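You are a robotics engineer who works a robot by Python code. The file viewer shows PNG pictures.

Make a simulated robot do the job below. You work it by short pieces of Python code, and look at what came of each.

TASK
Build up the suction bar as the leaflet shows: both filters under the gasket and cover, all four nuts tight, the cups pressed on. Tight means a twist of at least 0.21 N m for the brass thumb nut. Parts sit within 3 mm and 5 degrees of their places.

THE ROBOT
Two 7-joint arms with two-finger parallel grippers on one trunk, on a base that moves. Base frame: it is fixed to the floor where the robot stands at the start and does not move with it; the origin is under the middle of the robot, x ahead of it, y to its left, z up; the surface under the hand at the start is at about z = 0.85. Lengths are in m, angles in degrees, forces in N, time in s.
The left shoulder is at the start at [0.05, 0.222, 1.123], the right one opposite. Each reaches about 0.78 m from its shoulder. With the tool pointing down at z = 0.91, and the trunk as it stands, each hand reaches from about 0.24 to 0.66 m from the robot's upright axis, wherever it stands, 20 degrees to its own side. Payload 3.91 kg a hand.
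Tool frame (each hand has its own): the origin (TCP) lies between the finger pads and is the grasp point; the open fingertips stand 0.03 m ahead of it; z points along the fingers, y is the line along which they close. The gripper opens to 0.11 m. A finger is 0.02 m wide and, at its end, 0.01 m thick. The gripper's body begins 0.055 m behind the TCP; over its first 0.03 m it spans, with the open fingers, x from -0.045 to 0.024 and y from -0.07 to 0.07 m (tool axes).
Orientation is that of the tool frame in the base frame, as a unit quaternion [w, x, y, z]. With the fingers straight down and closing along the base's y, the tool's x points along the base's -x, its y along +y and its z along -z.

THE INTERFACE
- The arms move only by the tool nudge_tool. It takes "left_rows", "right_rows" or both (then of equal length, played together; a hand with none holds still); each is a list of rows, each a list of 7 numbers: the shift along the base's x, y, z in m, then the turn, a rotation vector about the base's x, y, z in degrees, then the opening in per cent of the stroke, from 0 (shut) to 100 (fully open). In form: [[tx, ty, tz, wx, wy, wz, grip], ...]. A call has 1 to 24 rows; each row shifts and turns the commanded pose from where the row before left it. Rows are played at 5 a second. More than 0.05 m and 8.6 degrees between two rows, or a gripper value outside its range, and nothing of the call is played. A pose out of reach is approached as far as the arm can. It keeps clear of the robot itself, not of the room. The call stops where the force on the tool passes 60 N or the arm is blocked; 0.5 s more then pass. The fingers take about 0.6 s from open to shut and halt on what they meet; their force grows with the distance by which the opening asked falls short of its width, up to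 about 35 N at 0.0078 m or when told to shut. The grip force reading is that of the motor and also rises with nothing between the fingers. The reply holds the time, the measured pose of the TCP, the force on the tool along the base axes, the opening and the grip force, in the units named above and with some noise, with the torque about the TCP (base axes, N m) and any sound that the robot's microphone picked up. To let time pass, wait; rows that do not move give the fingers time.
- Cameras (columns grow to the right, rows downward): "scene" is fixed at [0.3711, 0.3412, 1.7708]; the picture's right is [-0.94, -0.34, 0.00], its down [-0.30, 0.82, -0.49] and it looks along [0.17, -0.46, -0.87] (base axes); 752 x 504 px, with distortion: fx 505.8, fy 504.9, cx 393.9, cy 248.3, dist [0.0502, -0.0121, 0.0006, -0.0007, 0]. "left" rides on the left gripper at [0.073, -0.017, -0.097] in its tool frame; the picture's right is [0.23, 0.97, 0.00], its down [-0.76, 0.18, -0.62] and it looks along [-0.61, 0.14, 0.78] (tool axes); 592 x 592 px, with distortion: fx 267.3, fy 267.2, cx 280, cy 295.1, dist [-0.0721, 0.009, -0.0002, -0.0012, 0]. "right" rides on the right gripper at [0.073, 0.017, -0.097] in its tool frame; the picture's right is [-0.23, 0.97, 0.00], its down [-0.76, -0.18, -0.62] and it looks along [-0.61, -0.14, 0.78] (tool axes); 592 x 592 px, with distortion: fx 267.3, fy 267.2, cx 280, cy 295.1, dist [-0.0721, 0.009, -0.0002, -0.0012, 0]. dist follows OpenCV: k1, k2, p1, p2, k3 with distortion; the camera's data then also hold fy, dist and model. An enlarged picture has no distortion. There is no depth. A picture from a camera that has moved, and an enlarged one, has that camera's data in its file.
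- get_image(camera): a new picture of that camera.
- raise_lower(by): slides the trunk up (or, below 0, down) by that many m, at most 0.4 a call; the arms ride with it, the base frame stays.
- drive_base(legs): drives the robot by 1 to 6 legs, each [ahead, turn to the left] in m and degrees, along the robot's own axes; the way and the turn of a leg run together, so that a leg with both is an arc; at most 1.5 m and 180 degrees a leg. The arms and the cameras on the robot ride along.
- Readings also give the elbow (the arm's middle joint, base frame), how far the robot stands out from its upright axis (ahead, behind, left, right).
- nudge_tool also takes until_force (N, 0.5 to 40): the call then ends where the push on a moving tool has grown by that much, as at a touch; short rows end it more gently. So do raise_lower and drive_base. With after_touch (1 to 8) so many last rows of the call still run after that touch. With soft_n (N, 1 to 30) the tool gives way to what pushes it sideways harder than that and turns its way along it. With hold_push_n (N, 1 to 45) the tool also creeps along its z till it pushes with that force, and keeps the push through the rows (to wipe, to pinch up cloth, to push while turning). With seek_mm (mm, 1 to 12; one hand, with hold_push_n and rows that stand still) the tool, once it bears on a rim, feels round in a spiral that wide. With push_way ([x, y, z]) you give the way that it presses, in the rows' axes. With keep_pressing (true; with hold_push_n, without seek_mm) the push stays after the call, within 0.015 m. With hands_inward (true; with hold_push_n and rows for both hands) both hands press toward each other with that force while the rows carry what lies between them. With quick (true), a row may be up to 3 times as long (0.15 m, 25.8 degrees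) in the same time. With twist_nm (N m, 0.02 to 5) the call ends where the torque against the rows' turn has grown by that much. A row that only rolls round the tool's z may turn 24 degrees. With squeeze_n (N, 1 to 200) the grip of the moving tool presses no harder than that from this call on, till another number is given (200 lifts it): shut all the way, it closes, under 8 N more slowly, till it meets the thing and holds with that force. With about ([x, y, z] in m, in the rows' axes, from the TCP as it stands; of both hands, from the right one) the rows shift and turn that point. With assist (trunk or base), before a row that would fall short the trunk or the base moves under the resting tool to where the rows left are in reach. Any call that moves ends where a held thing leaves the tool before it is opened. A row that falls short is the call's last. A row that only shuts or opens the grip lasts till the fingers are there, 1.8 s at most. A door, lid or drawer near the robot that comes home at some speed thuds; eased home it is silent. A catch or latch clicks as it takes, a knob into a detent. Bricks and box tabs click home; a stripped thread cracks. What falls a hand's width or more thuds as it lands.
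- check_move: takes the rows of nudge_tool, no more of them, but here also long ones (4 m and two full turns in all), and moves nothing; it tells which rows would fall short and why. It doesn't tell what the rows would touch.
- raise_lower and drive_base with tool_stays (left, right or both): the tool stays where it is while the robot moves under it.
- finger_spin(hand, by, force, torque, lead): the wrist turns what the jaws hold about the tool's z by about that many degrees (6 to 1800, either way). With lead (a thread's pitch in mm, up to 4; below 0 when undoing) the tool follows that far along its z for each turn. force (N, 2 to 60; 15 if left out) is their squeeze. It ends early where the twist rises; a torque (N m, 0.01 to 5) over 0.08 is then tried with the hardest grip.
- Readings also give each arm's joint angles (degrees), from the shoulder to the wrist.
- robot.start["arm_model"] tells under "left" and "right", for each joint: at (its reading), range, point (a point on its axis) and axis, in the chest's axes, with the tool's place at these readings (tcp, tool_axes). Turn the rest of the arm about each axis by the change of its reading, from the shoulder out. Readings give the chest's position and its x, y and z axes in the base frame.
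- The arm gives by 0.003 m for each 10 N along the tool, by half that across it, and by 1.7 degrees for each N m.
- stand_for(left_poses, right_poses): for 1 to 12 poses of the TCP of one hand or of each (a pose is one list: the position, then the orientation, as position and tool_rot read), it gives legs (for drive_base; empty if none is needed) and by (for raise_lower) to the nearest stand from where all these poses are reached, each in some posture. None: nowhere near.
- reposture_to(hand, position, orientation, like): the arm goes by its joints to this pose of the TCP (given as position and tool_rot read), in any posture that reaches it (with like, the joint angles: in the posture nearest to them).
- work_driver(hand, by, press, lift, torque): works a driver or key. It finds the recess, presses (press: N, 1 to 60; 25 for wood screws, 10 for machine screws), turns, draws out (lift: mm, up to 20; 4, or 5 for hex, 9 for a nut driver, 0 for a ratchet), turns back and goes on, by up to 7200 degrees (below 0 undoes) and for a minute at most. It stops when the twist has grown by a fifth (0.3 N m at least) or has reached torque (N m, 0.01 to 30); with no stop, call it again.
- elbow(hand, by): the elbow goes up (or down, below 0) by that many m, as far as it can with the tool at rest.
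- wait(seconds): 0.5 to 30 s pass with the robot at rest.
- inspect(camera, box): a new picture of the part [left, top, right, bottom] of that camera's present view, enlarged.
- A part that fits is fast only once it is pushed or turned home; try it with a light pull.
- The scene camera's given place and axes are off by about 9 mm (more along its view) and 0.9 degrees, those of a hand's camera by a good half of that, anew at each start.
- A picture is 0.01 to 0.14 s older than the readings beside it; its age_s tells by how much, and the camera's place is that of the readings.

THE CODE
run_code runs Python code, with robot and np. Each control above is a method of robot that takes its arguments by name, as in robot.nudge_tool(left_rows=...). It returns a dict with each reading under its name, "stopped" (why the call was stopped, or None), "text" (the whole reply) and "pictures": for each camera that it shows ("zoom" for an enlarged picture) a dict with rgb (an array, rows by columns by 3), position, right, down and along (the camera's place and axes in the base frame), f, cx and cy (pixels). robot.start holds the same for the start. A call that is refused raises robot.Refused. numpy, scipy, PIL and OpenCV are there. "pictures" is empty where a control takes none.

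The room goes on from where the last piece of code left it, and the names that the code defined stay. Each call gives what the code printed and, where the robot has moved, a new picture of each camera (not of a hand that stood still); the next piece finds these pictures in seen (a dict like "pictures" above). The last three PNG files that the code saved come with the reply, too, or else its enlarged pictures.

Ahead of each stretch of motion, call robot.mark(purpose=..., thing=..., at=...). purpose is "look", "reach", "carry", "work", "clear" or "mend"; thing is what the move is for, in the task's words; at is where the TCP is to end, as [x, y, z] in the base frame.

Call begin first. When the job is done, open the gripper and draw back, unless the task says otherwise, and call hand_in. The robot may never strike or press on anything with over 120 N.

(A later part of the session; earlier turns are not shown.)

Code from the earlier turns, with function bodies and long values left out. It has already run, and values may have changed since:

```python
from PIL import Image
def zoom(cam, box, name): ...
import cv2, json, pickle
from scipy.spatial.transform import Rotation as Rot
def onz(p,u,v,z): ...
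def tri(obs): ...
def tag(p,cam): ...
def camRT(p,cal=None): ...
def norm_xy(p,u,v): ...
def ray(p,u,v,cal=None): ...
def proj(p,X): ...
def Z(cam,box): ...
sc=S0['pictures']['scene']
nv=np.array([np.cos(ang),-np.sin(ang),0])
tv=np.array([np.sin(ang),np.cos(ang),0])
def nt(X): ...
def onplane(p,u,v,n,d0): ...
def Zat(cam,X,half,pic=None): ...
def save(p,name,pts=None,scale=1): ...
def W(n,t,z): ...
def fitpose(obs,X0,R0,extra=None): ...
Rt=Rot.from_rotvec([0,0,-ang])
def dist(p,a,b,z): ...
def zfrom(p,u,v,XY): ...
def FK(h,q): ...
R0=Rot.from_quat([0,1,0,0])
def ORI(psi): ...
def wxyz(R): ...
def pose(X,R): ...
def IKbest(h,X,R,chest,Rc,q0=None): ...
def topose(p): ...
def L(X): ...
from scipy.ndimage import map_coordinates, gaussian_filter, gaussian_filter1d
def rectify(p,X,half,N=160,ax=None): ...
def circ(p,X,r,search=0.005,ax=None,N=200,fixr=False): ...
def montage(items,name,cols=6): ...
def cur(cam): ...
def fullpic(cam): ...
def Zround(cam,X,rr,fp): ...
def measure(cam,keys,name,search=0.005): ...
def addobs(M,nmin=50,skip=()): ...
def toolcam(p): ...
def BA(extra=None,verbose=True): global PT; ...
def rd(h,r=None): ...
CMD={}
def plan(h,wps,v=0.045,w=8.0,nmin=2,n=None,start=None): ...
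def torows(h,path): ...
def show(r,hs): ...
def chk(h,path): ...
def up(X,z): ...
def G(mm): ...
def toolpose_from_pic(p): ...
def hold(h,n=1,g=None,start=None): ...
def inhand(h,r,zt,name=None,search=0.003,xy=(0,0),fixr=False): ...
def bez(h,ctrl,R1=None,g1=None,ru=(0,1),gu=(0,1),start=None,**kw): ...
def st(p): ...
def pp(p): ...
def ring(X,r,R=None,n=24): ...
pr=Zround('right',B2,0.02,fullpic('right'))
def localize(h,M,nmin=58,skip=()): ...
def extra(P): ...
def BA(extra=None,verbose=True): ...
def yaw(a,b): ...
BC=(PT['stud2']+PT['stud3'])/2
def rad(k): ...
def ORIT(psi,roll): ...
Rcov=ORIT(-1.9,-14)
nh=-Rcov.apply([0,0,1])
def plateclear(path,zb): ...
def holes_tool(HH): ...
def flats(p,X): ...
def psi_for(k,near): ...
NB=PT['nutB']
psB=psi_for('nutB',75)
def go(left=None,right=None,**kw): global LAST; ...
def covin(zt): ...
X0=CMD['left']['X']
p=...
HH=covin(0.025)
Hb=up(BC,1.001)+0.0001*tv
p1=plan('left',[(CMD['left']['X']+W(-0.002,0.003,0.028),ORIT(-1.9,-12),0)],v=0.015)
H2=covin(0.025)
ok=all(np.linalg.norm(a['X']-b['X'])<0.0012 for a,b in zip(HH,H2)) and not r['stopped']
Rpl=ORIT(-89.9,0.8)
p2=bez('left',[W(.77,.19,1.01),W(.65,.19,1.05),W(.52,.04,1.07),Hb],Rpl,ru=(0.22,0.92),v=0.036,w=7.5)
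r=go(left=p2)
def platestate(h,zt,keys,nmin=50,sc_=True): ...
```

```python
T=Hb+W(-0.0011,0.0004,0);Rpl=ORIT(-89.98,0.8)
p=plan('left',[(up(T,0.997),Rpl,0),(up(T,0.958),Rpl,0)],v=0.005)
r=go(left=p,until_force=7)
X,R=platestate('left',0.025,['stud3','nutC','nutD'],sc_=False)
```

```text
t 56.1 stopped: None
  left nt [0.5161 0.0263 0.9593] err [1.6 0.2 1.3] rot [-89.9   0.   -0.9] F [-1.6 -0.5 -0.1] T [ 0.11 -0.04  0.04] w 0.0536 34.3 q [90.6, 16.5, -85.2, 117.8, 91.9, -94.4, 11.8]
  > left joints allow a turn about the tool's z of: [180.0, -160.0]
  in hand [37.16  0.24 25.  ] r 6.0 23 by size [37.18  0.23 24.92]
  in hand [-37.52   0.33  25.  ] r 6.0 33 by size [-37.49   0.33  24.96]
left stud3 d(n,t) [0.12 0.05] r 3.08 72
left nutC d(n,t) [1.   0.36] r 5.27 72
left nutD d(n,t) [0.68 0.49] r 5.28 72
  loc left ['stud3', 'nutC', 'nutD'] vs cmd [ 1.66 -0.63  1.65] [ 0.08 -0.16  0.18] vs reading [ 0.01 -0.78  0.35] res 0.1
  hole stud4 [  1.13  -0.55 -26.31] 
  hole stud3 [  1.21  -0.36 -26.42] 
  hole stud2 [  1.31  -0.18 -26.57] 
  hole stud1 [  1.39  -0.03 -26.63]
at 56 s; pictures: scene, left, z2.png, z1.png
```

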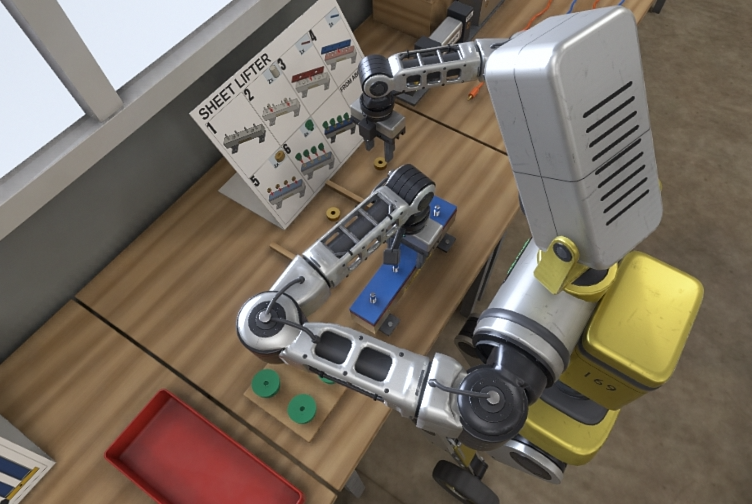

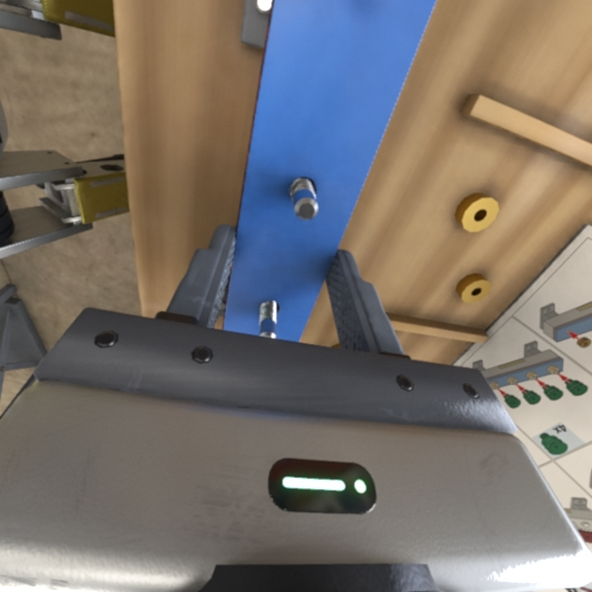

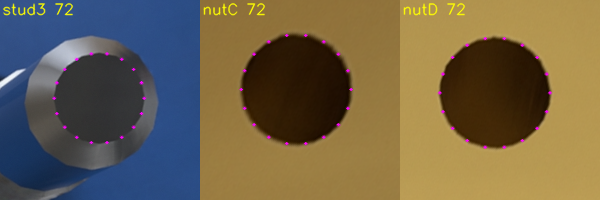

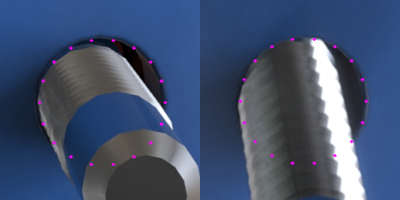

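```python
robot.mark(purpose='clear',thing='cover',at=L(CMD['left']['X']))
go(left=hold('left',1,G(66)))
CMD['left']['X']=CMD['left']['X']+W(0.0007,-0.0003,0.0003)
NC=PT['nutC'];psC=psi_for('nutC',-85)
p=bez('left',[up(BC,1.04),W(.55,.02,1.05),up(NC,1.03),up(NC,0.925)],ORI(psC),G(44),ru=(0.25,0.95),gu=(0.3,0.9),v=0.042);pp(p)
robot.mark(purpose='reach',thing='nut',at=L(up(NC,0.925)))
go(left=p)
mR=measure('right',['nutA','nutB'],'z1.png',0.004)
X,R=localize('right',mR,50)
save(Zround('scene',up(BC,.93),0.16,sc),'z3.png')
pz=Zround('scene',up(PT['stud4'],.935),0.05,sc);save(pz,'z2.png',[up(PT['stud4'],z)+0.005*W(-0.64,0.77,0) for z in (0.9336,0.94,0.945,0.95,0.955)])
pn=Z('right',[230,185,320,275]);q=toolcam(pn);Y=R.inv().apply(NB-X)
save(q,'z1.png',np.vstack([ring(Y,.0147),ring(Y+[0,0,0.012],.0147)]))
```

```text
t 56.7 stopped: None
  left nt [0.5162 0.0259 0.9584] err [ 1.7 -0.2  0.4] rot [-89.9   0.   -0.9] F [ 0.3 -0.3  0.2] T [-0.02  0.01  0.02] w 0.0657 0.0 q [90.4, 16.5, -85.4, 117.9, 91.6, -94.2, 11.8]
  > left_mean force: [0.14, 0.07, -0.22]
  > right_mean force: [-0.02, 0.07, 0.17]
  > left joints allow a turn about the tool's z of: [180.0, -160.0]
    [0.516 0.026 0.971] [-90.   0.  -1.] 66
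    [0.522 0.025 1.   ] [-90.   0.  -1.] 66
    [0.549 0.02  1.024] [-90.   0.  -1.] 66
    [0.587 0.014 1.029] [-89.   0.  -1.] 63
    [0.625 0.007 1.024] [-89.   0.  -1.] 58
    [0.66  0.001 1.011] [-88.   0.  -0.] 54
    [ 0.693 -0.005  0.991] [-88.   0.  -0.] 49
    [ 0.718 -0.009  0.962] [-87.   0.  -0.] 45
    [ 0.726 -0.01   0.936] [-87.   0.  -0.] 44
    [ 0.727 -0.011  0.925] [-87.   0.   0.] 44
t 59.1 stopped: None
  left nt [ 0.7264 -0.0111  0.9249] err [-0.5 -0.5 -0.1] rot [-87.1   0.1   0.2] F [ 0.1 -0.4  0.4] T [0. 0. 0.] w 0.0452 0.1 q [87.5, -0.7, -86.9, 57.2, 86.2, -91.4, -29.0]
  > left joints allow a turn about the tool's z of: [140.0, -200.0]
right nutA d(n,t) [ 0.49 -0.59] r 5.21 71
right nutB d(n,t) [-0.73 -0.23] r 5.22 72
  loc right ['nutA', 'nutB'] vs cmd [ 0.15  0.05 -0.28] [-0.14  0.12 -0.15] vs reading [ 0.49 -0.94  0.32] res 0.3
at 59 s; pictures: scene, left, z3.png, z2.png, z1.png
```

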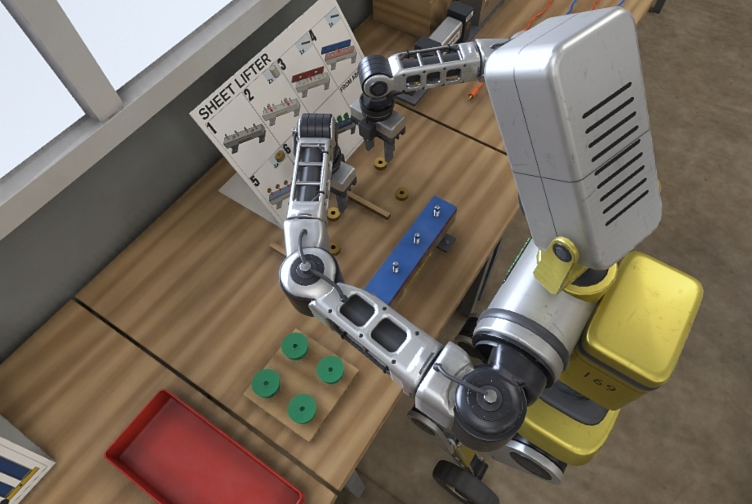

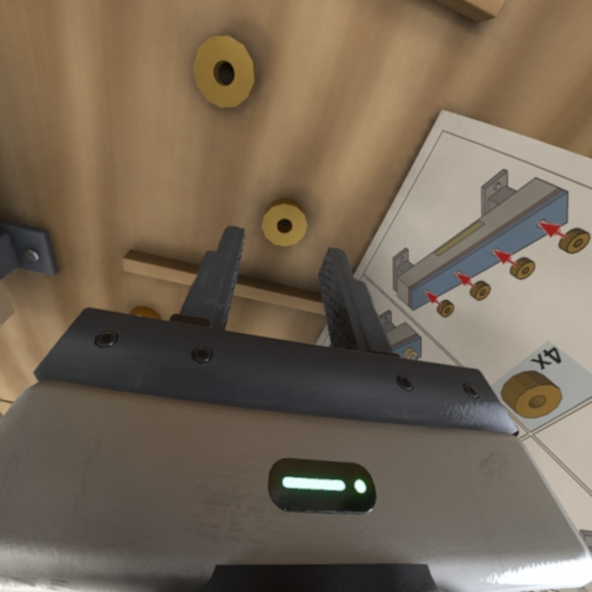

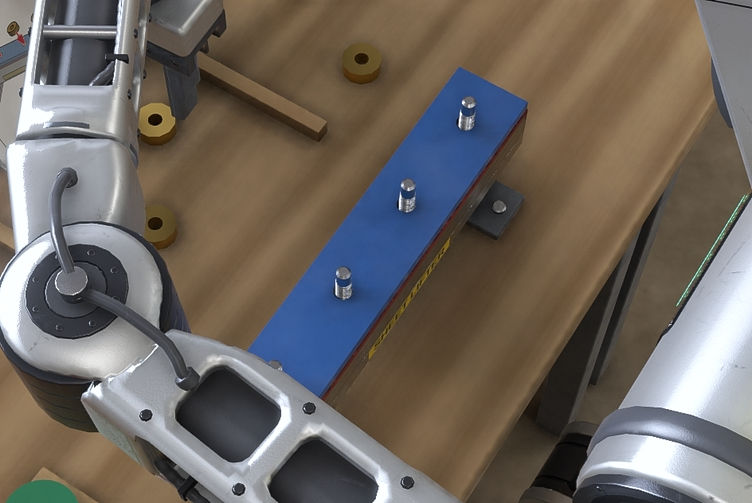

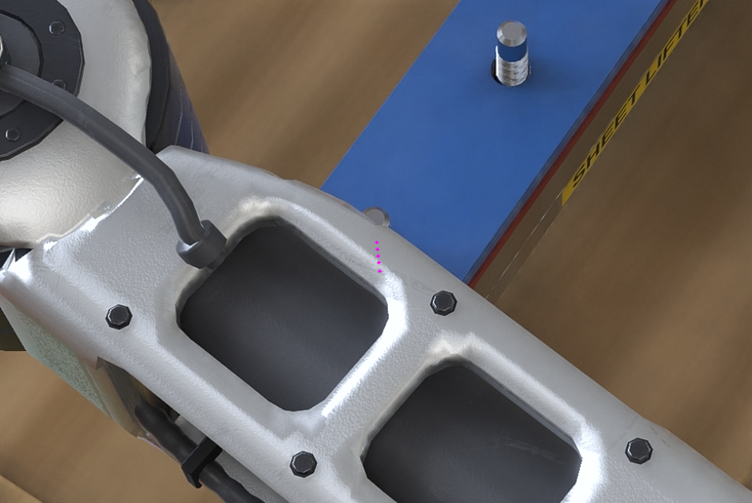

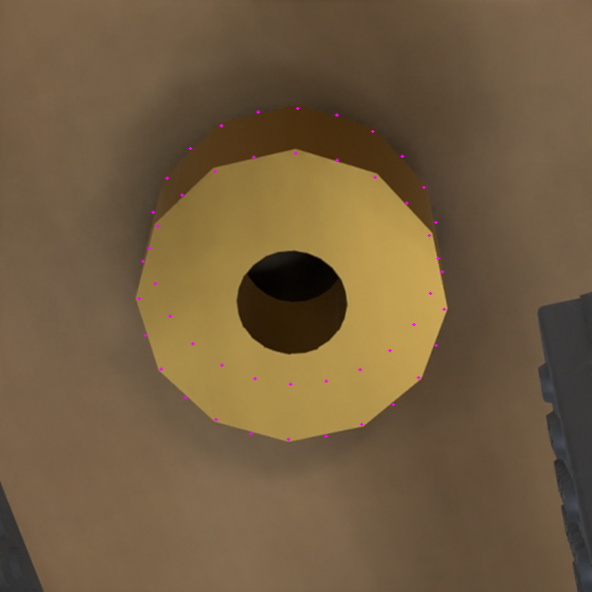

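```python
def sideview(p,S,z0=0.918,z1=1.0,half=0.03,res=0.0001,rr=0.0):
    o=camRT(p)[1];d=o-S;d[2]=0;d/=np.linalg.norm(d);e=np.cross([0,0,1],d)
    a,b=np.meshgrid(np.arange(-half,half,res),np.arange(z1,z0,-res))
    uv=proj(p,up(S,0)+d*rr+a.reshape(-1,1)*e+b.reshape(-1,1)*np.array([0,0,1.])).reshape(*a.shape,2).astype(np.float32)
    return cv2.remap(p['rgb'],uv[...,0],uv[...,1],cv2.INTER_CUBIC)
im=sideview(pr,PT['stud3'],0.918,0.968,0.01,0.0001,0.005);Image.fromarray(im).save('z3.png')
s=im[220:450,90:110].astype(float).mean((1,2));s-=gaussian_filter1d(s,15);Fq=np.abs(np.fft.rfft(s*np.hanning(len(s)),8192));print('pitch mm',0.1*8192/(200+Fq[200:].argmax()))
def picknut(h,k,psi):
    N=PT[k];zg=N[2]-0.009+0.03
    robot.mark(purpose='reach',thing='nut',at=L(up(N,zg)))
    p=plan(h,[(up(N,zg),ORI(psi),G(42))],v=0.022)
    r=go(**{h:p+hold(h,1,0,p[-1])},squeeze_n=20)
    return r
def nutin(h,zt=0.021,name='z1.png'):
    m=inhand(h,.00523,zt,None,0.003);m2=inhand(h,.0147,zt,None,0.003);montage([('',m['vis']),('',m2['vis'])],name);return m,m2
r=picknut('right','nutB',psB)
mR=measure('right',['nutA'],'z2.png',0.004);X,R=localize('right',mR,50)
m,m2=nutin('right',X[2]-NB[2])
```

```text
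pitch mm 1.8962962962962964
t 61.3 stopped: None
  right nt [ 0.7198 -0.1832  0.882 ] err [ 0.5 -0.2 -0.3] rot [85.1 -0.   0.2] F [-0.1  0.1 -0.4] T [-0.01 -0.    0.  ] w 0.0281 17.1 q [84.3, 38.6, -90.6, 83.2, 86.1, -85.5, -40.7]
  > right joints allow a turn about the tool's z of: [210.0, -130.0]
right nutA d(n,t) [ 0.41 -1.01] r 5.21 72
  loc right ['nutA'] vs cmd [-0.32 -0.2   0.15] [-0.13  0.14 -0.22] vs reading [-0.85  0.04  0.5 ] res 0.1
  in hand [-0.06 -0.23 21.15] r 5.3 72 by size [ 0.92  0.06 19.52]
  in hand [-0.01 -0.29 21.15] r 14.62 47 by size [-0.41 -0.4  21.81]
at 61 s; pictures: scene, right, z3.png, z2.png, z1.png
```

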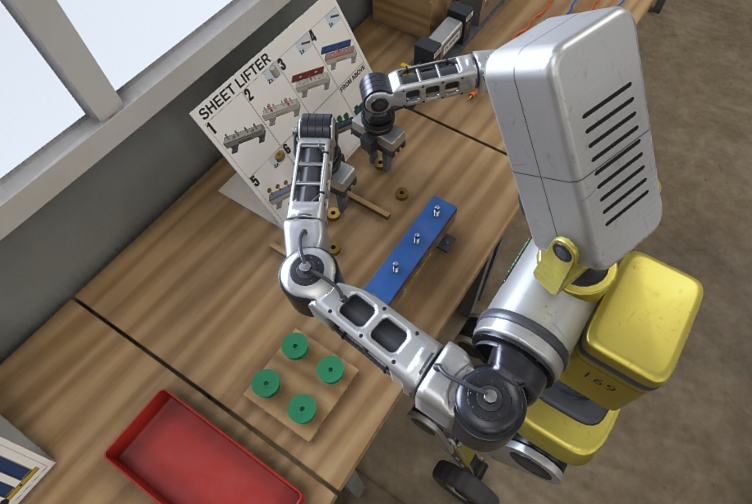

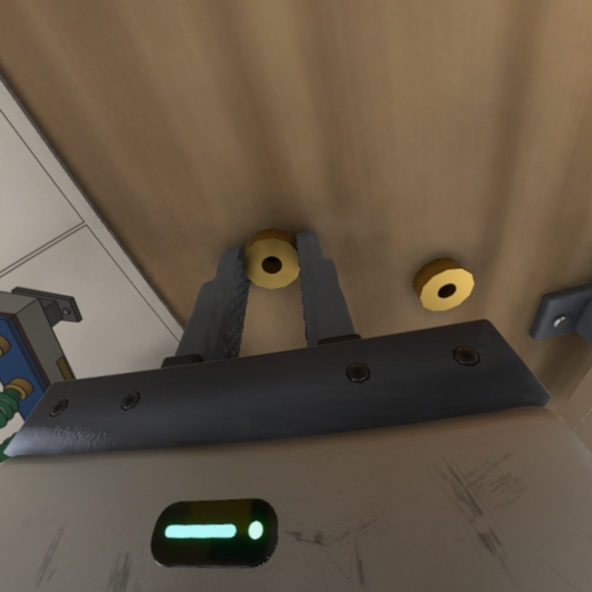

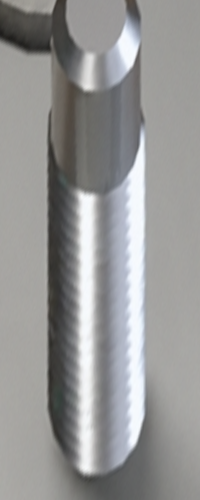

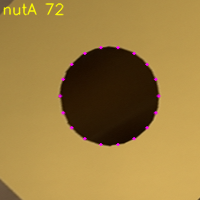

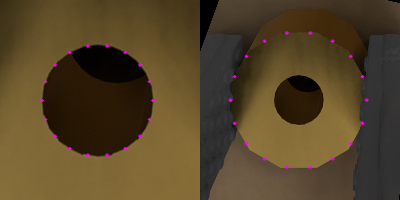

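```python
s=im[220:450,55:80].astype(float).mean((1,2));s-=gaussian_filter1d(s,15);Fq=np.abs(np.fft.rfft(s*np.hanning(len(s)),8192));print('pitch mm',0.1*8192/(200+Fq[200:].argmax()))
NUT=m['X'].copy()
S=PT['stud2'];Rn=ORI(85);Hn=S-Rn.apply(NUT+[0,0,0.012])+[0,0,0.004]
p=bez('right',[up(NB,0.96),W(.56,-.20,1.02),W(.515,-.05,1.06),Hn],Rn,v=0.042);pp(p);chk('right',p)
robot.mark(purpose='carry',thing='nut',at=L(up(Hn,0.982)))
r=go(right=p)
def nutoff(h,k,keys):
    M=measure(h,keys,'z2.png',0.003);X,R=localize(h,M,58)
    m=inhand(h,.00523,NUT[2],None,0.003,fixr=True)
    e=X+R.apply(m['X']+[0,0,0.012])-PT[k];print('  nut bottom vs stud tip',(nt(e)*1000).round(2))
    save(Z(h,[215,195,345,325]),'z1.png');return e,X,R
e,X,R=nutoff('right','stud2',['stud1','stud3','nutA','nutC','nutD'])
```

```text
pitch mm 1.4948905109489052
    [ 0.718 -0.183  0.895] [85.  0.  0.] 0
    [ 0.704 -0.183  0.922] [85.  0.  0.] 0
    [ 0.677 -0.18   0.951] [85.  0.  0.] 0
    [ 0.647 -0.172  0.975] [85.  0.  0.] 0
    [ 0.615 -0.158  0.994] [85.  0.  0.] 0
    [ 0.585 -0.137  1.01 ] [85.  0.  0.] 0
    [ 0.558 -0.111  1.022] [85.  0.  0.] 0
    [ 0.536 -0.078  1.027] [85.  0.  0.] 0
    [ 0.521 -0.043  1.021] [85.  0.  0.] 0
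    [ 0.516 -0.019  1.007] [85.  0.  0.] 0
    [ 0.515 -0.012  0.998] [85.  0.  0.] 0
every row is in reach
t 64.0 stopped: None
  right nt [ 0.517  -0.0113  0.9984] err [1.6 0.6 0.1] rot [85.1 -0.2  0.1] F [-0.   0.6 -0.8] T [-0.01  0.02  0.01] w 0.0281 17.1 q [98.8, 23.2, -84.5, 120.3, 101.8, -93.7, 12.5]
  > right joints allow a turn about the tool's z of: [200.0, -180.0]
right stud1 d(n,t) [-1.45  0.4 ] r 3.04 71
right stud3 d(n,t) [-1.41 -0.73] r 3.03 35
right nutA d(n,t) [-2.36  0.76] r 5.23 72
right nutC d(n,t) [-3.1  -0.09] r 5.22 53
right nutD d(n,t) [-2.6  -0.53] r 5.21 72
  loc right ['stud1', 'nutA', 'nutD'] vs cmd [0.96 0.01 0.8 ] [-0.17  0.2   0.18] vs reading [-0.65 -0.56  0.72] res 0.1
  in hand [-0.17 -0.27 21.15] r 5.24 34 by size [-0.01 -0.22 20.88]
  nut bottom vs stud tip [0.9  0.02 4.79]
at 64 s; pictures: scene, right, z2.png, z1.png
```

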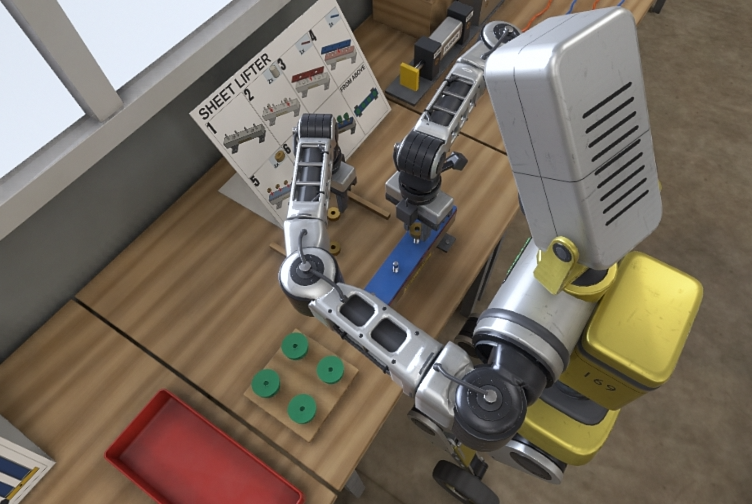

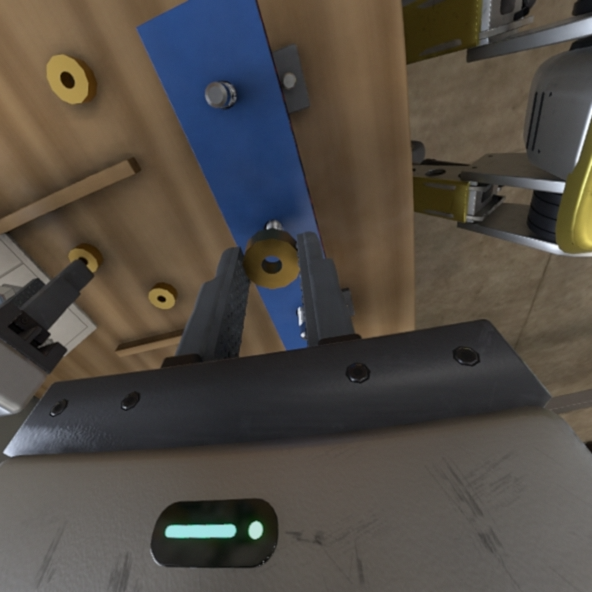

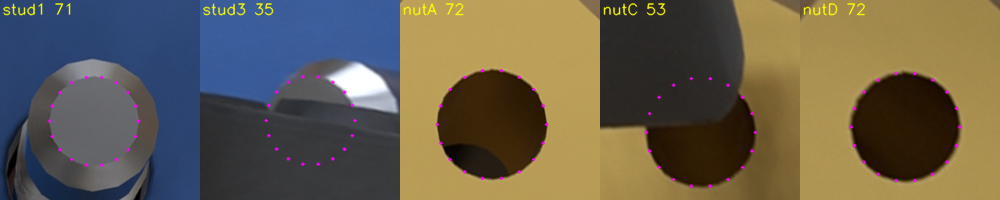

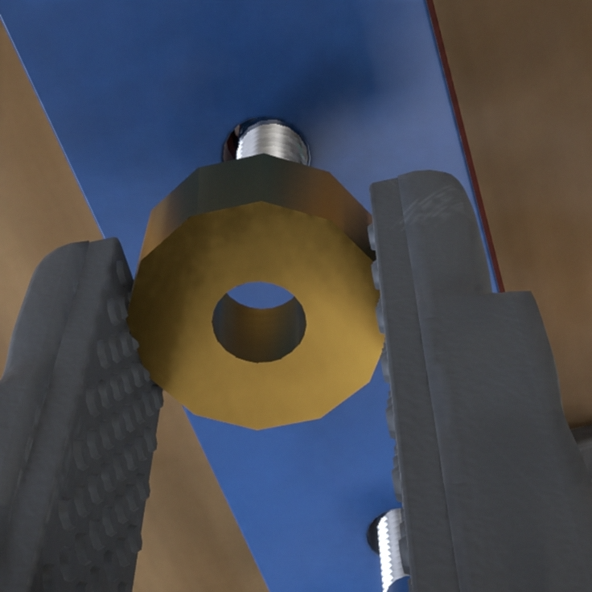

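```python
T=Hn-0.55*e
p=plan('right',[(up(T,Hn[2]-0.002),Rn,0),(up(T,0.978),Rn,0)],v=0.003)
r=go(right=p,until_force=4)
e,X,R=nutoff('right','stud2',['stud1','nutA','nutC','nutD'])
```

```text
t 66.1 stopped: None
  right nt [ 0.5151 -0.0114  0.9782] err [0.2 0.4 0.2] rot [84.6 -0.1  0.2] F [ 0.  -0.5 -0.9] T [-0.   -0.03  0.01] w 0.0281 17.7 q [96.5, 23.3, -86.6, 121.4, 98.5, -92.0, 13.4]
  > right joints allow a turn about the tool's z of: [160.0, -180.0]
right stud1 d(n,t) [-0.72  1.5 ] r 3.02 72
right nutA d(n,t) [-1.57  1.77] r 5.23 72
right nutC d(n,t) [-2.11  0.59] r 5.21 72
right nutD d(n,t) [-1.53  0.2 ] r 5.21 71
  loc right ['stud1', 'nutA', 'nutC', 'nutD'] vs cmd [ 0.45 -0.27  0.01] [-0.18  0.2  -0.3 ] vs reading [ 0.25 -0.69 -0.19] res 0.3
  in hand [-0.06 -0.22 21.15] r 5.24 49 by size [ 0.03 -0.2  21.01]
  nut bottom vs stud tip [ -0.17  -0.39 -16.32]
at 66 s; pictures: scene, right, z2.png, z1.png
```

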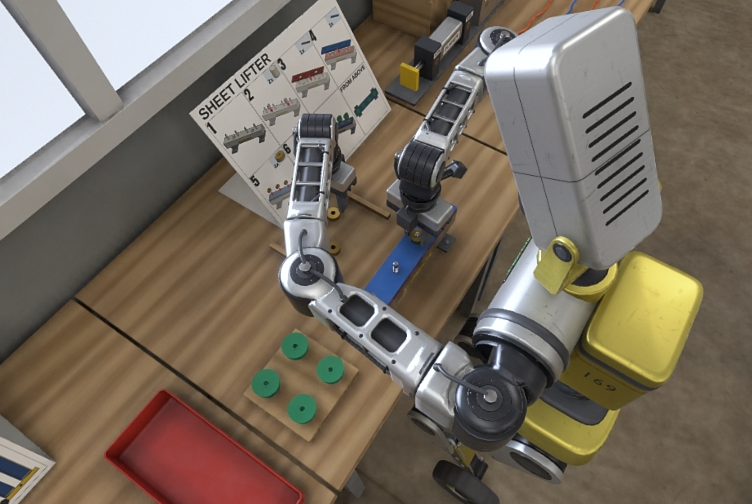

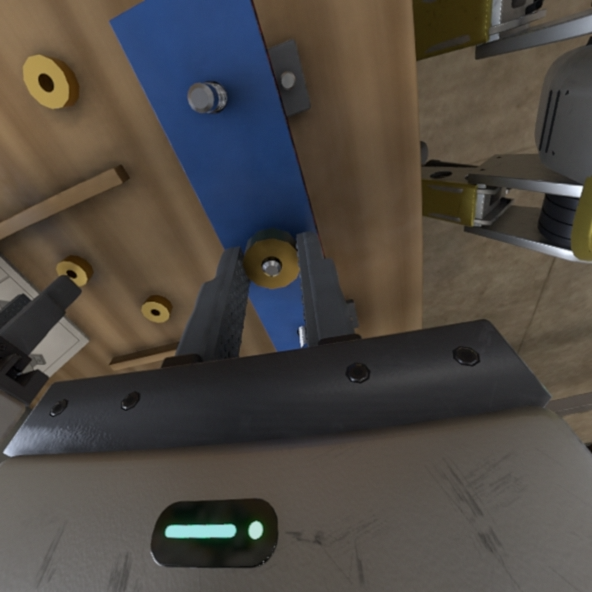

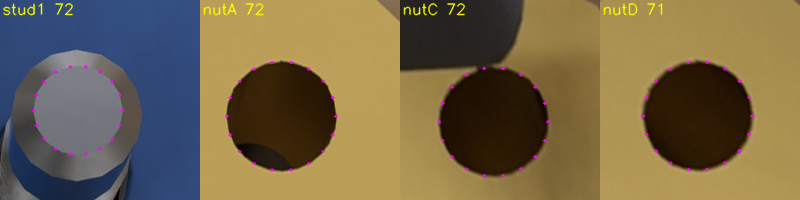

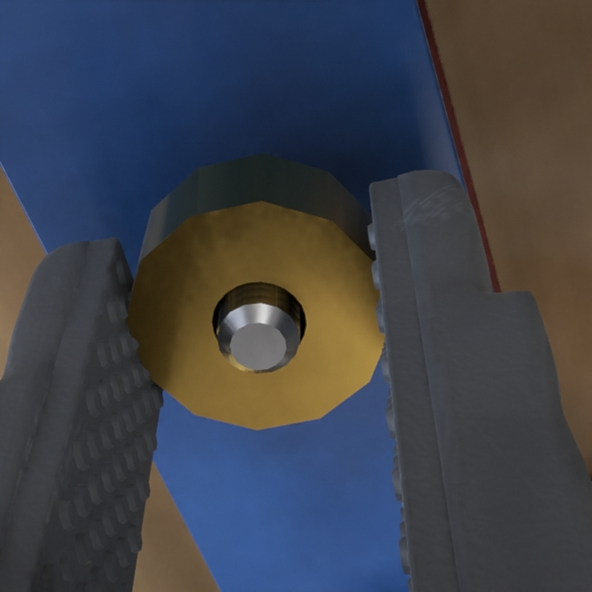

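```python
T=CMD['right']['X']+W(0,0.0002,0)
p=plan('right',[(up(T,0.967),Rn,0)],v=0.0015)
r=go(right=p,until_force=4)
e,X,R=nutoff('right','stud2',['stud1','nutA','nutC','nutD'])
```

```text
t 68.2 stopped: stopped in row 8 (right hand): the force on the tool changed by as much as was asked; the commanded pose now lies on the row's line, as far along as the tool got
  right nt [ 0.5158 -0.0118  0.9713] err [ 0.9 -0.  -0. ] rot [84.6  0.   0. ] F [0.1 0.  1.1] T [-0.02 -0.    0.01] w 0.0281 17.7 q [95.9, 23.3, -87.2, 121.5, 97.4, -91.6, 13.6]
  > right joints allow a turn about the tool's z of: [160.0, -180.0]
  > stopped in row 8 (right hand): the force on the tool changed by as much as was asked; the commanded pose now lies on the row's line, as far along as the tool got
right stud1 d(n,t) [-2.37  0.77] r 3.01 72
right nutA d(n,t) [-3.23  1.07] r 5.22 71
right nutC d(n,t) [-2.97 -0.22] r 5.37 18
right nutD d(n,t) [-3.26 -0.74] r 5.2 19
  loc right ['stud1', 'nutA'] vs cmd [ 0.76 -0.12  0.11] [-0.11  0.04 -0.36] vs reading [-0.14 -0.08  0.12] res 0.0
  in hand [-0.02 -0.19 21.15] r 5.23 43 by size [ 0.03 -0.17 21.07]
  nut bottom vs stud tip [  0.19  -0.11 -22.91]
at 68 s; pictures: scene, right, z2.png, z1.png
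```

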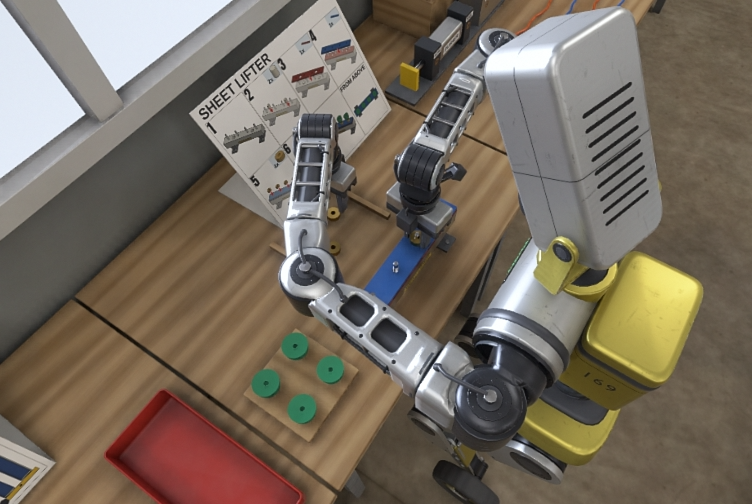

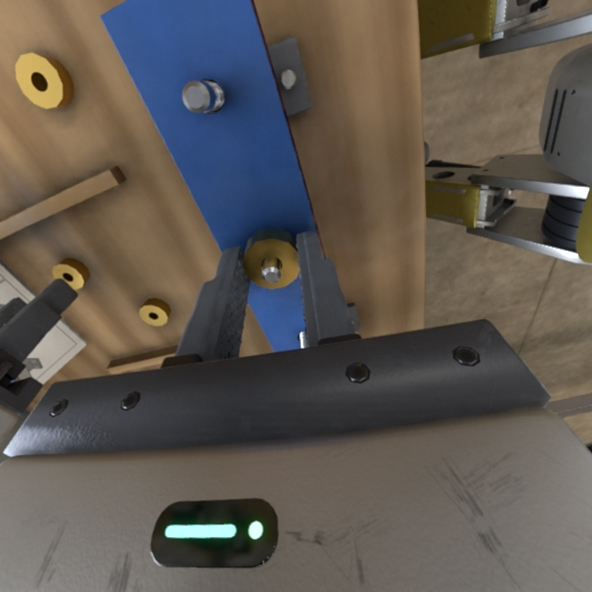

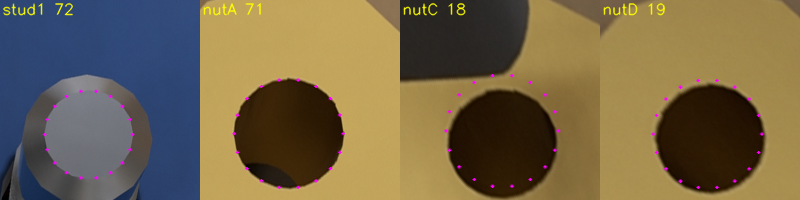

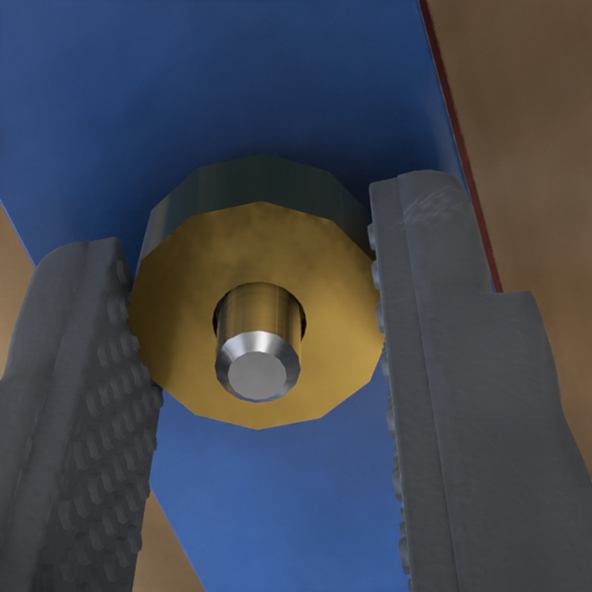

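```python
robot.mark(purpose='work',thing='nut',at=L(up(PT['stud2'],0.9668)))
r=robot.finger_spin(hand='right',by=1500,force=15,torque=0.3,lead=1.5);LAST=r
print(r['text']);show(r,['right'])
X,R=rd('right');CMD['right'].update(X=X,R=R,g=r['right_grip_width']/0.0011)
save(Z('right',[215,195,345,325]),'z1.png')
```

```text
t: 120.5
left_position: [0.7028, -0.1834, 0.9246]
left_tool_rot: [-0.001, 0.77, 0.638, 0.001]
left_contact_force: [0.5, -0.2, 0.5]
left_mean force: [-0.18, 0.35, 0.13]
left_ft_torque: [0.0, 0.01, -0.02]
left_grip_width: 0.0452
left_gripper_force: 0.1
left_joint angles: [87.5, -0.7, -86.9, 57.3, 86.1, -91.3, -28.9]
left_elbow: [0.5949, 0.0839, 1.1079]
right_position: [0.4978, -0.1339, 0.9674]
right_tool_rot: [0.002, 0.891, -0.454, 0.0]
right_contact_force: [0.0, 0.5, -0.1]
right_mean force: [-0.2, 0.02, -0.24]
right_ft_torque: [-0.01, 0.03, 0.05]
right_grip_width: 0.0439
right_gripper_force: 0.0
right_joint angles: [79.6, 20.7, -72.7, 121.7, 88.7, -106.9, -40.6]
right_elbow: [0.4534, -0.407, 1.0764]
trunk travel left (down, up): [-0.364, 0.119]
robot x, y, heading: [0.2069, -0.0265, -14.0]
stands out: [0.574, 0.293, 0.293, 0.37]
chest position: [0.2085, -0.0261, 1.1217]
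chest axes: [[0.9704, -0.2415, 0.0], [0.2415, 0.9704, 0.0], [0.0, 0.0, 1.0]]
fingers rolled: 1080.0
strokes: 10
stopped: the twist at the wrist rose to the torque asked for
t 120.5 stopped: the twist at the wrist rose to the torque asked for
  right nt [ 0.5154 -0.0117  0.9674] err [ 0.5  0.1 -3.9] rot [139.8  -0.2   0.1] F [-0.1  0.5 -0.1] T [-0.02  0.03  0.05] w 0.0439 0.0 q [79.6, 20.7, -72.7, 121.7, 88.7, -106.9, -40.6]
  > left_mean force: [-0.18, 0.35, 0.13]
  > right_mean force: [-0.2, 0.02, -0.24]
  > fingers rolled: 1080.0
  > strokes: 10
  > stopped: the twist at the wrist rose to the torque asked for
at 121 s; pictures: scene, right, z1.png
```

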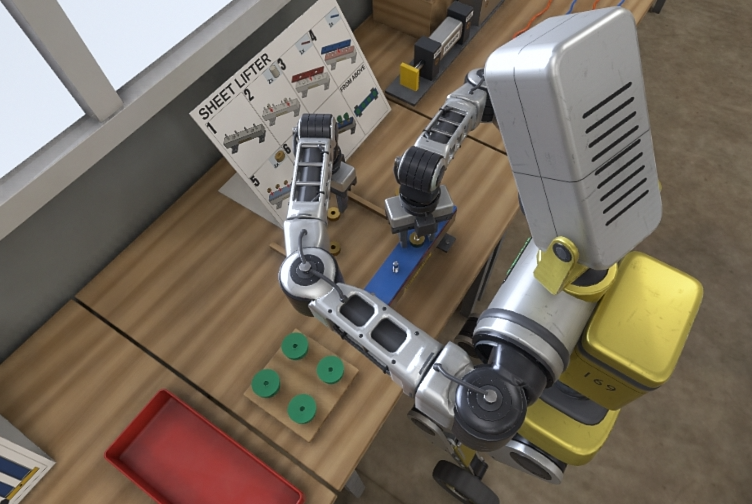

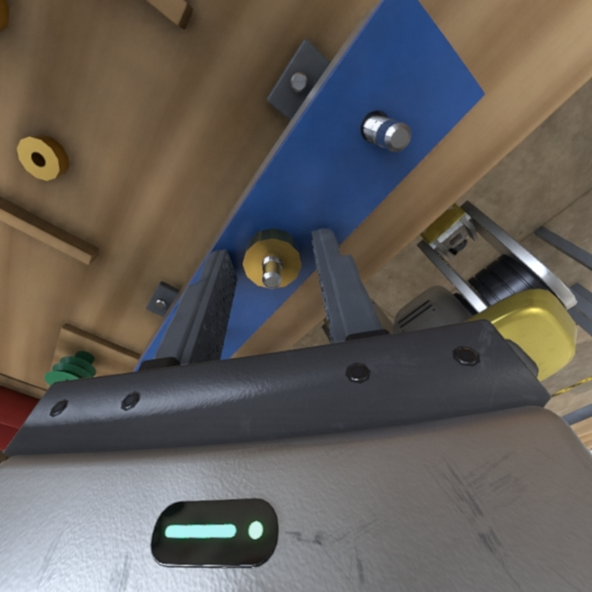

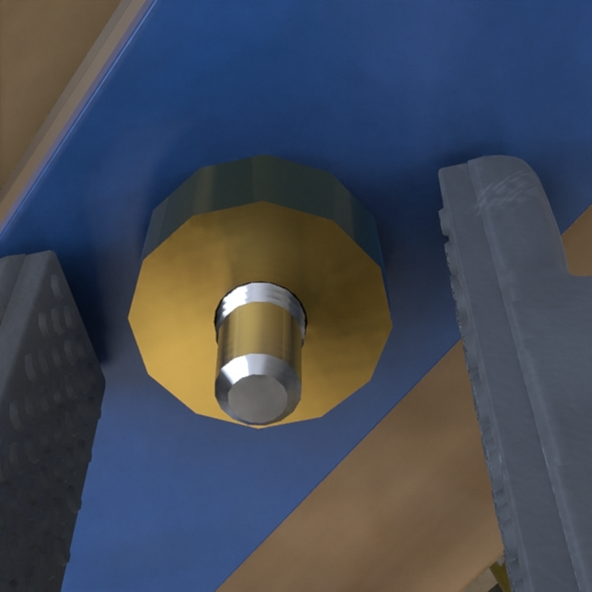

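```python
def nutheight(h,k,keys):
    M=measure(h,keys+[k],'z2.png',0.004);X,R=localize(h,M,58)
    Y=R.inv().apply(up(PT[k],0.9458)-X);m=inhand(h,.0147,Y[2],None,0.003,Y[:2])
    o,d=ray(*m['obs']);o=X+R.apply(o);d=R.apply(d);s=((PT[k][:2]-o[:2])@d[:2])/(d[:2]@d[:2]);print('  nut top z',(o+s*d)[2].round(4))
    return X,R
X,R=nutheight('right','stud2',['stud1','nutC','nutA'])
Xr,Rr=rd('right');CMD['right'].update(X=(X+Xr)/2,R=ORI((Rt.inv()*Rr*R0.inv()).as_euler('zxy',degrees=True)[0]))
NA=PT['nutA'];psA=psi_for('nutA',80);S=PT['stud2']
p=bez('right',[up(S,1.06),W(.50,-.12,1.06),W(.63,-.16,1.05),up(NA,0.925)],ORI(psA),G(44),ru=(0.1,0.8),v=0.04);pp(p);chk('right',p+plan('right',[(up(NA,.882),ORI(psA),40)],start=st(p)))
```

```text
right stud1 d(n,t) [-0.55  1.03] r 3.05 71
right stud2 d(n,t) [-0.48  0.46] r 3.04 71
  loc right ['stud1', 'stud2'] vs cmd [ 0.49 -0.43  0.58] [-0.08 -0.02 -0.02] vs reading [ 0.49 -0.43  0.58] res 0.1
  in hand [-0.62 -0.26 22.18] r 14.66 56 by size [-0.82 -0.31 22.51]
  nut top z 0.9461
    [ 0.516 -0.013  0.979] [140.   0.   0.] 44
    [ 0.515 -0.02   1.004] [138.   0.   0.] 44
    [ 0.517 -0.035  1.024] [130.   0.   0.] 44
    [ 0.522 -0.055  1.037] [123.   0.   0.] 44
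    [ 0.532 -0.077  1.043] [116.   0.   0.] 44
    [ 0.546 -0.098  1.043] [109.   0.   0.] 44
    [ 0.563 -0.115  1.037] [101.   0.   0.] 44
    [ 0.581 -0.129  1.027] [94.  0.  0.] 44
    [ 0.598 -0.137  1.011] [87.  0.  0.] 44
    [ 0.613 -0.142  0.992] [79.  0.  0.] 44
    [ 0.626 -0.142  0.961] [77.  0.  0.] 44
    [ 0.631 -0.139  0.935] [77.  0.  0.] 44
    [ 0.631 -0.138  0.925] [77.  0.  0.] 44
every row is in reach
at 121 s; pictures: scene, z2.png
```

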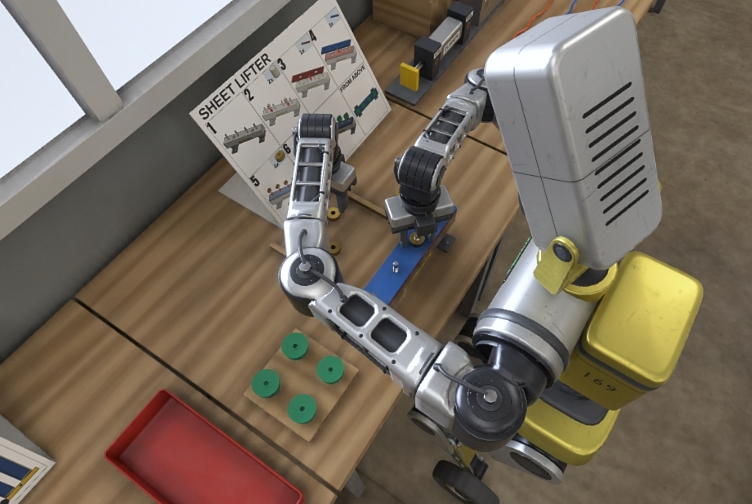

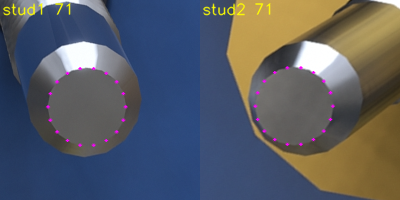

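```python
zg=NA[2]-0.009+0.03
p=bez('right',[up(S,1.06),W(.50,-.12,1.07),W(.64,-.15,1.06),up(NA,0.98),up(NA,zg)],ORI(psA),G(42),ru=(0.08,0.7),v=0.04);pp(p)
robot.mark(purpose='reach',thing='nut',at=L(up(NA,zg)))
r=go(right=p)
mR=measure('right',['nutA','nutB'],'z2.png',0.005);X,R=localize('right',mR,55)
d=R.inv().apply(NA-X);print('nut in tool',d*1000)
if not r['stopped'] and abs(d[0])<0.0012 and abs(d[1])<0.003 and abs(d[2]-0.021)<0.002:
    go(right=hold('right',1,0),squeeze_n=20)
    m,m2=nutin('right',X[2]-NA[2]);NUT=m['X'].copy()
```

```text
[ 0.516 -0.013  0.979] [140.   0.   0.] 44
    [ 0.515 -0.02   1.004] [137.   0.   0.] 44
    [ 0.518 -0.035  1.025] [130.   0.   0.] 44
    [ 0.524 -0.055  1.039] [122.   0.   0.] 43
    [ 0.536 -0.076  1.047] [115.   0.   0.] 43
    [ 0.552 -0.096  1.048] [107.   0.   0.] 43
    [ 0.571 -0.112  1.042] [100.   0.   0.] 43
    [ 0.59  -0.125  1.03 ] [93.  0.  0.] 43
    [ 0.606 -0.133  1.012] [85.  0.  0.] 43
    [ 0.619 -0.137  0.99 ] [78.  0.  0.] 43
    [ 0.628 -0.139  0.956] [77.  0.  0.] 42
    [ 0.631 -0.138  0.919] [77.  0.  0.] 42
    [ 0.631 -0.138  0.892] [77.  0.  0.] 42
    [ 0.631 -0.138  0.882] [77.  0.  0.] 42
t 123.7 stopped: None
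  right nt [ 0.6309 -0.1374  0.8806] err [-0.1  0.2 -1.7] rot [76.8 -0.2  0.5] F [ 0.8 -0.1 -0.4] T [-0.03 -0.02  0.03] w 0.0408 0.0 q [83.5, 42.5, -91.5, 106.4, 84.1, -86.1, -12.8]
  > right joints allow a turn about the tool's z of: [180.0, -160.0]
right nutA d(n,t) [-1.84 -0.16] r 5.21 72
right nutB d(n,t) [-3.36 -3.58] r 5.22 26
  loc right ['nutA'] vs cmd [-0.03  0.94 -1.34] [-0.25  0.45  0.04] vs reading [0.09 0.7  0.39] res 0.1
nut in tool [ 0.7889 -0.374  19.6603]
t 124.8 stopped: None
  right nt [ 0.6315 -0.1377  0.883 ] err [ 0.5 -0.   0.7] rot [76.8 -0.2  0.5] F [ 0.4 -0.   0.1] T [-0.01 -0.   -0.02] w 0.0281 17.2 q [83.6, 42.5, -91.5, 106.5, 84.2, -86.2, -12.8]
  > left_mean force: [-0.14, -0.07, -0.01]
  > right_mean force: [0.0, -0.14, 0.13]
  > right joints allow a turn about the tool's z of: [180.0, -160.0]
  in hand [ 0.87 -0.03 19.66] r 5.27 72 by size [ 1.4   0.12 18.77]
  in hand [ 0.88 -0.15 19.66] r 14.54 44 by size [ 0.15 -0.36 20.88]
at 125 s; pictures: scene, right, z2.png, z1.png
```

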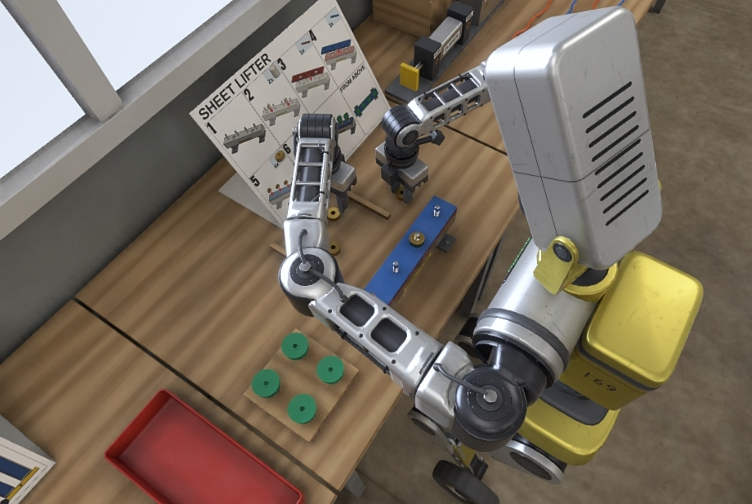

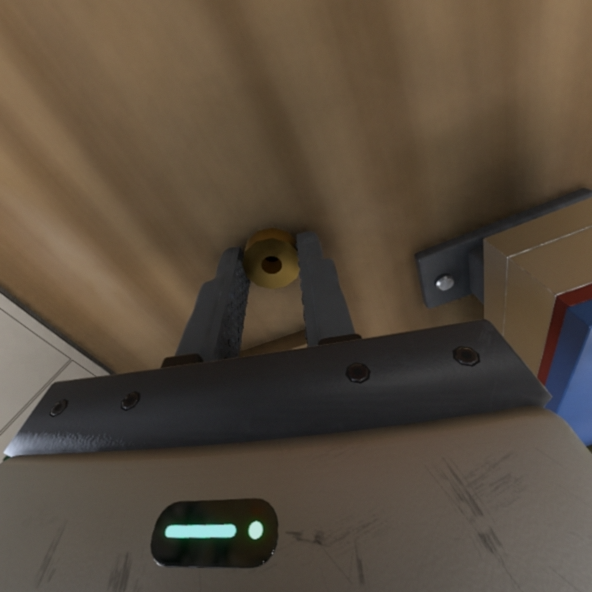

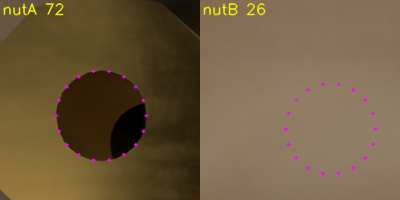

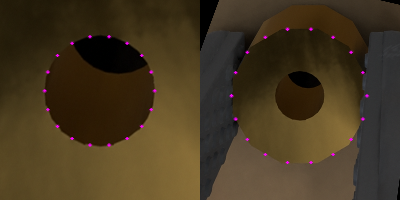

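```python
NUT=np.array([0.00047,-0.00015,0.0203])
CMD['right']['R']=Rot.from_rotvec(np.radians(0.3)*tv-np.radians(0.15)*nv)*CMD['right']['R'];CMD['right']['X']=CMD['right']['X']+W(0.0002,0.0003,-0.0003)
S=PT['stud1'];Rn=ORI(93);Hn=S-Rn.apply(NUT+[0,0,0.012])+[0,0,0.004]
p=bez('right',[up(NA,0.97),W(.59,-.125,1.02),up(S,1.04),Hn],Rn,ru=(0.3,0.95),v=0.04);pp(p)
robot.mark(purpose='carry',thing='nut',at=L(up(Hn,0.9705)))
r=go(right=p)
def nutoff(h,k,keys):
    M=measure(h,keys,'z2.png',0.0045);X,R=localize(h,M,58)
    m=inhand(h,.00528,NUT[2],None,0.003,fixr=True)
    e=X+R.apply(m['X']+[0,0,0.012])-PT[k];print('  nut bottom vs stud tip',(nt(e)*1000).round(2))
    save(Z(h,[215,195,345,325]),'z1.png');return e,X,R
e,X,R=nutoff('right','stud1',['stud2','nutC','nutD'])
```

```text
[ 0.631 -0.137  0.894] [77. -0.  0.] 0
    [ 0.627 -0.136  0.922] [77. -0.  0.] 0
    [ 0.616 -0.132  0.957] [78. -0.  0.] 0
    [ 0.597 -0.124  0.987] [82. -0.  0.] 0
    [ 0.57  -0.113  1.009] [86. -0.  0.] 0
    [ 0.538 -0.097  1.018] [90. -0.  0.] 0
    [ 0.518 -0.087  1.007] [93.  0.  0.] 0
    [ 0.516 -0.086  0.997] [93.  0.  0.] 0
t 126.8 stopped: None
  right nt [ 0.5147 -0.0868  0.9979] err [-1.  -0.6  0.5] rot [93.  -0.   0.2] F [ 0.4  0.1 -1.2] T [-0.    0.01  0.  ] w 0.0281 17.2 q [96.2, 39.4, -81.6, 128.9, 101.8, -96.4, -2.8]
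  > right joints allow a turn about the tool's z of: [180.0, -170.0]
right stud2 d(n,t) [-1.23  0.66] r 3.05 61
right nutC d(n,t) [-1.79  0.78] r 5.23 72
right nutD d(n,t) [-1.52  0.71] r 5.22 72
  loc right ['stud2', 'nutC', 'nutD'] vs cmd [ 0.15 -0.87  0.59] [0.03 0.17 0.05] vs reading [ 1.17 -0.26  0.13] res 0.3
  in hand [ 0.47 -0.14 20.3 ] r 5.29 69 by size [ 0.58 -0.11 20.12]
  nut bottom vs stud tip [ 0.05 -0.86  4.59]
at 127 s; pictures: scene, right, z2.png, z1.png
```

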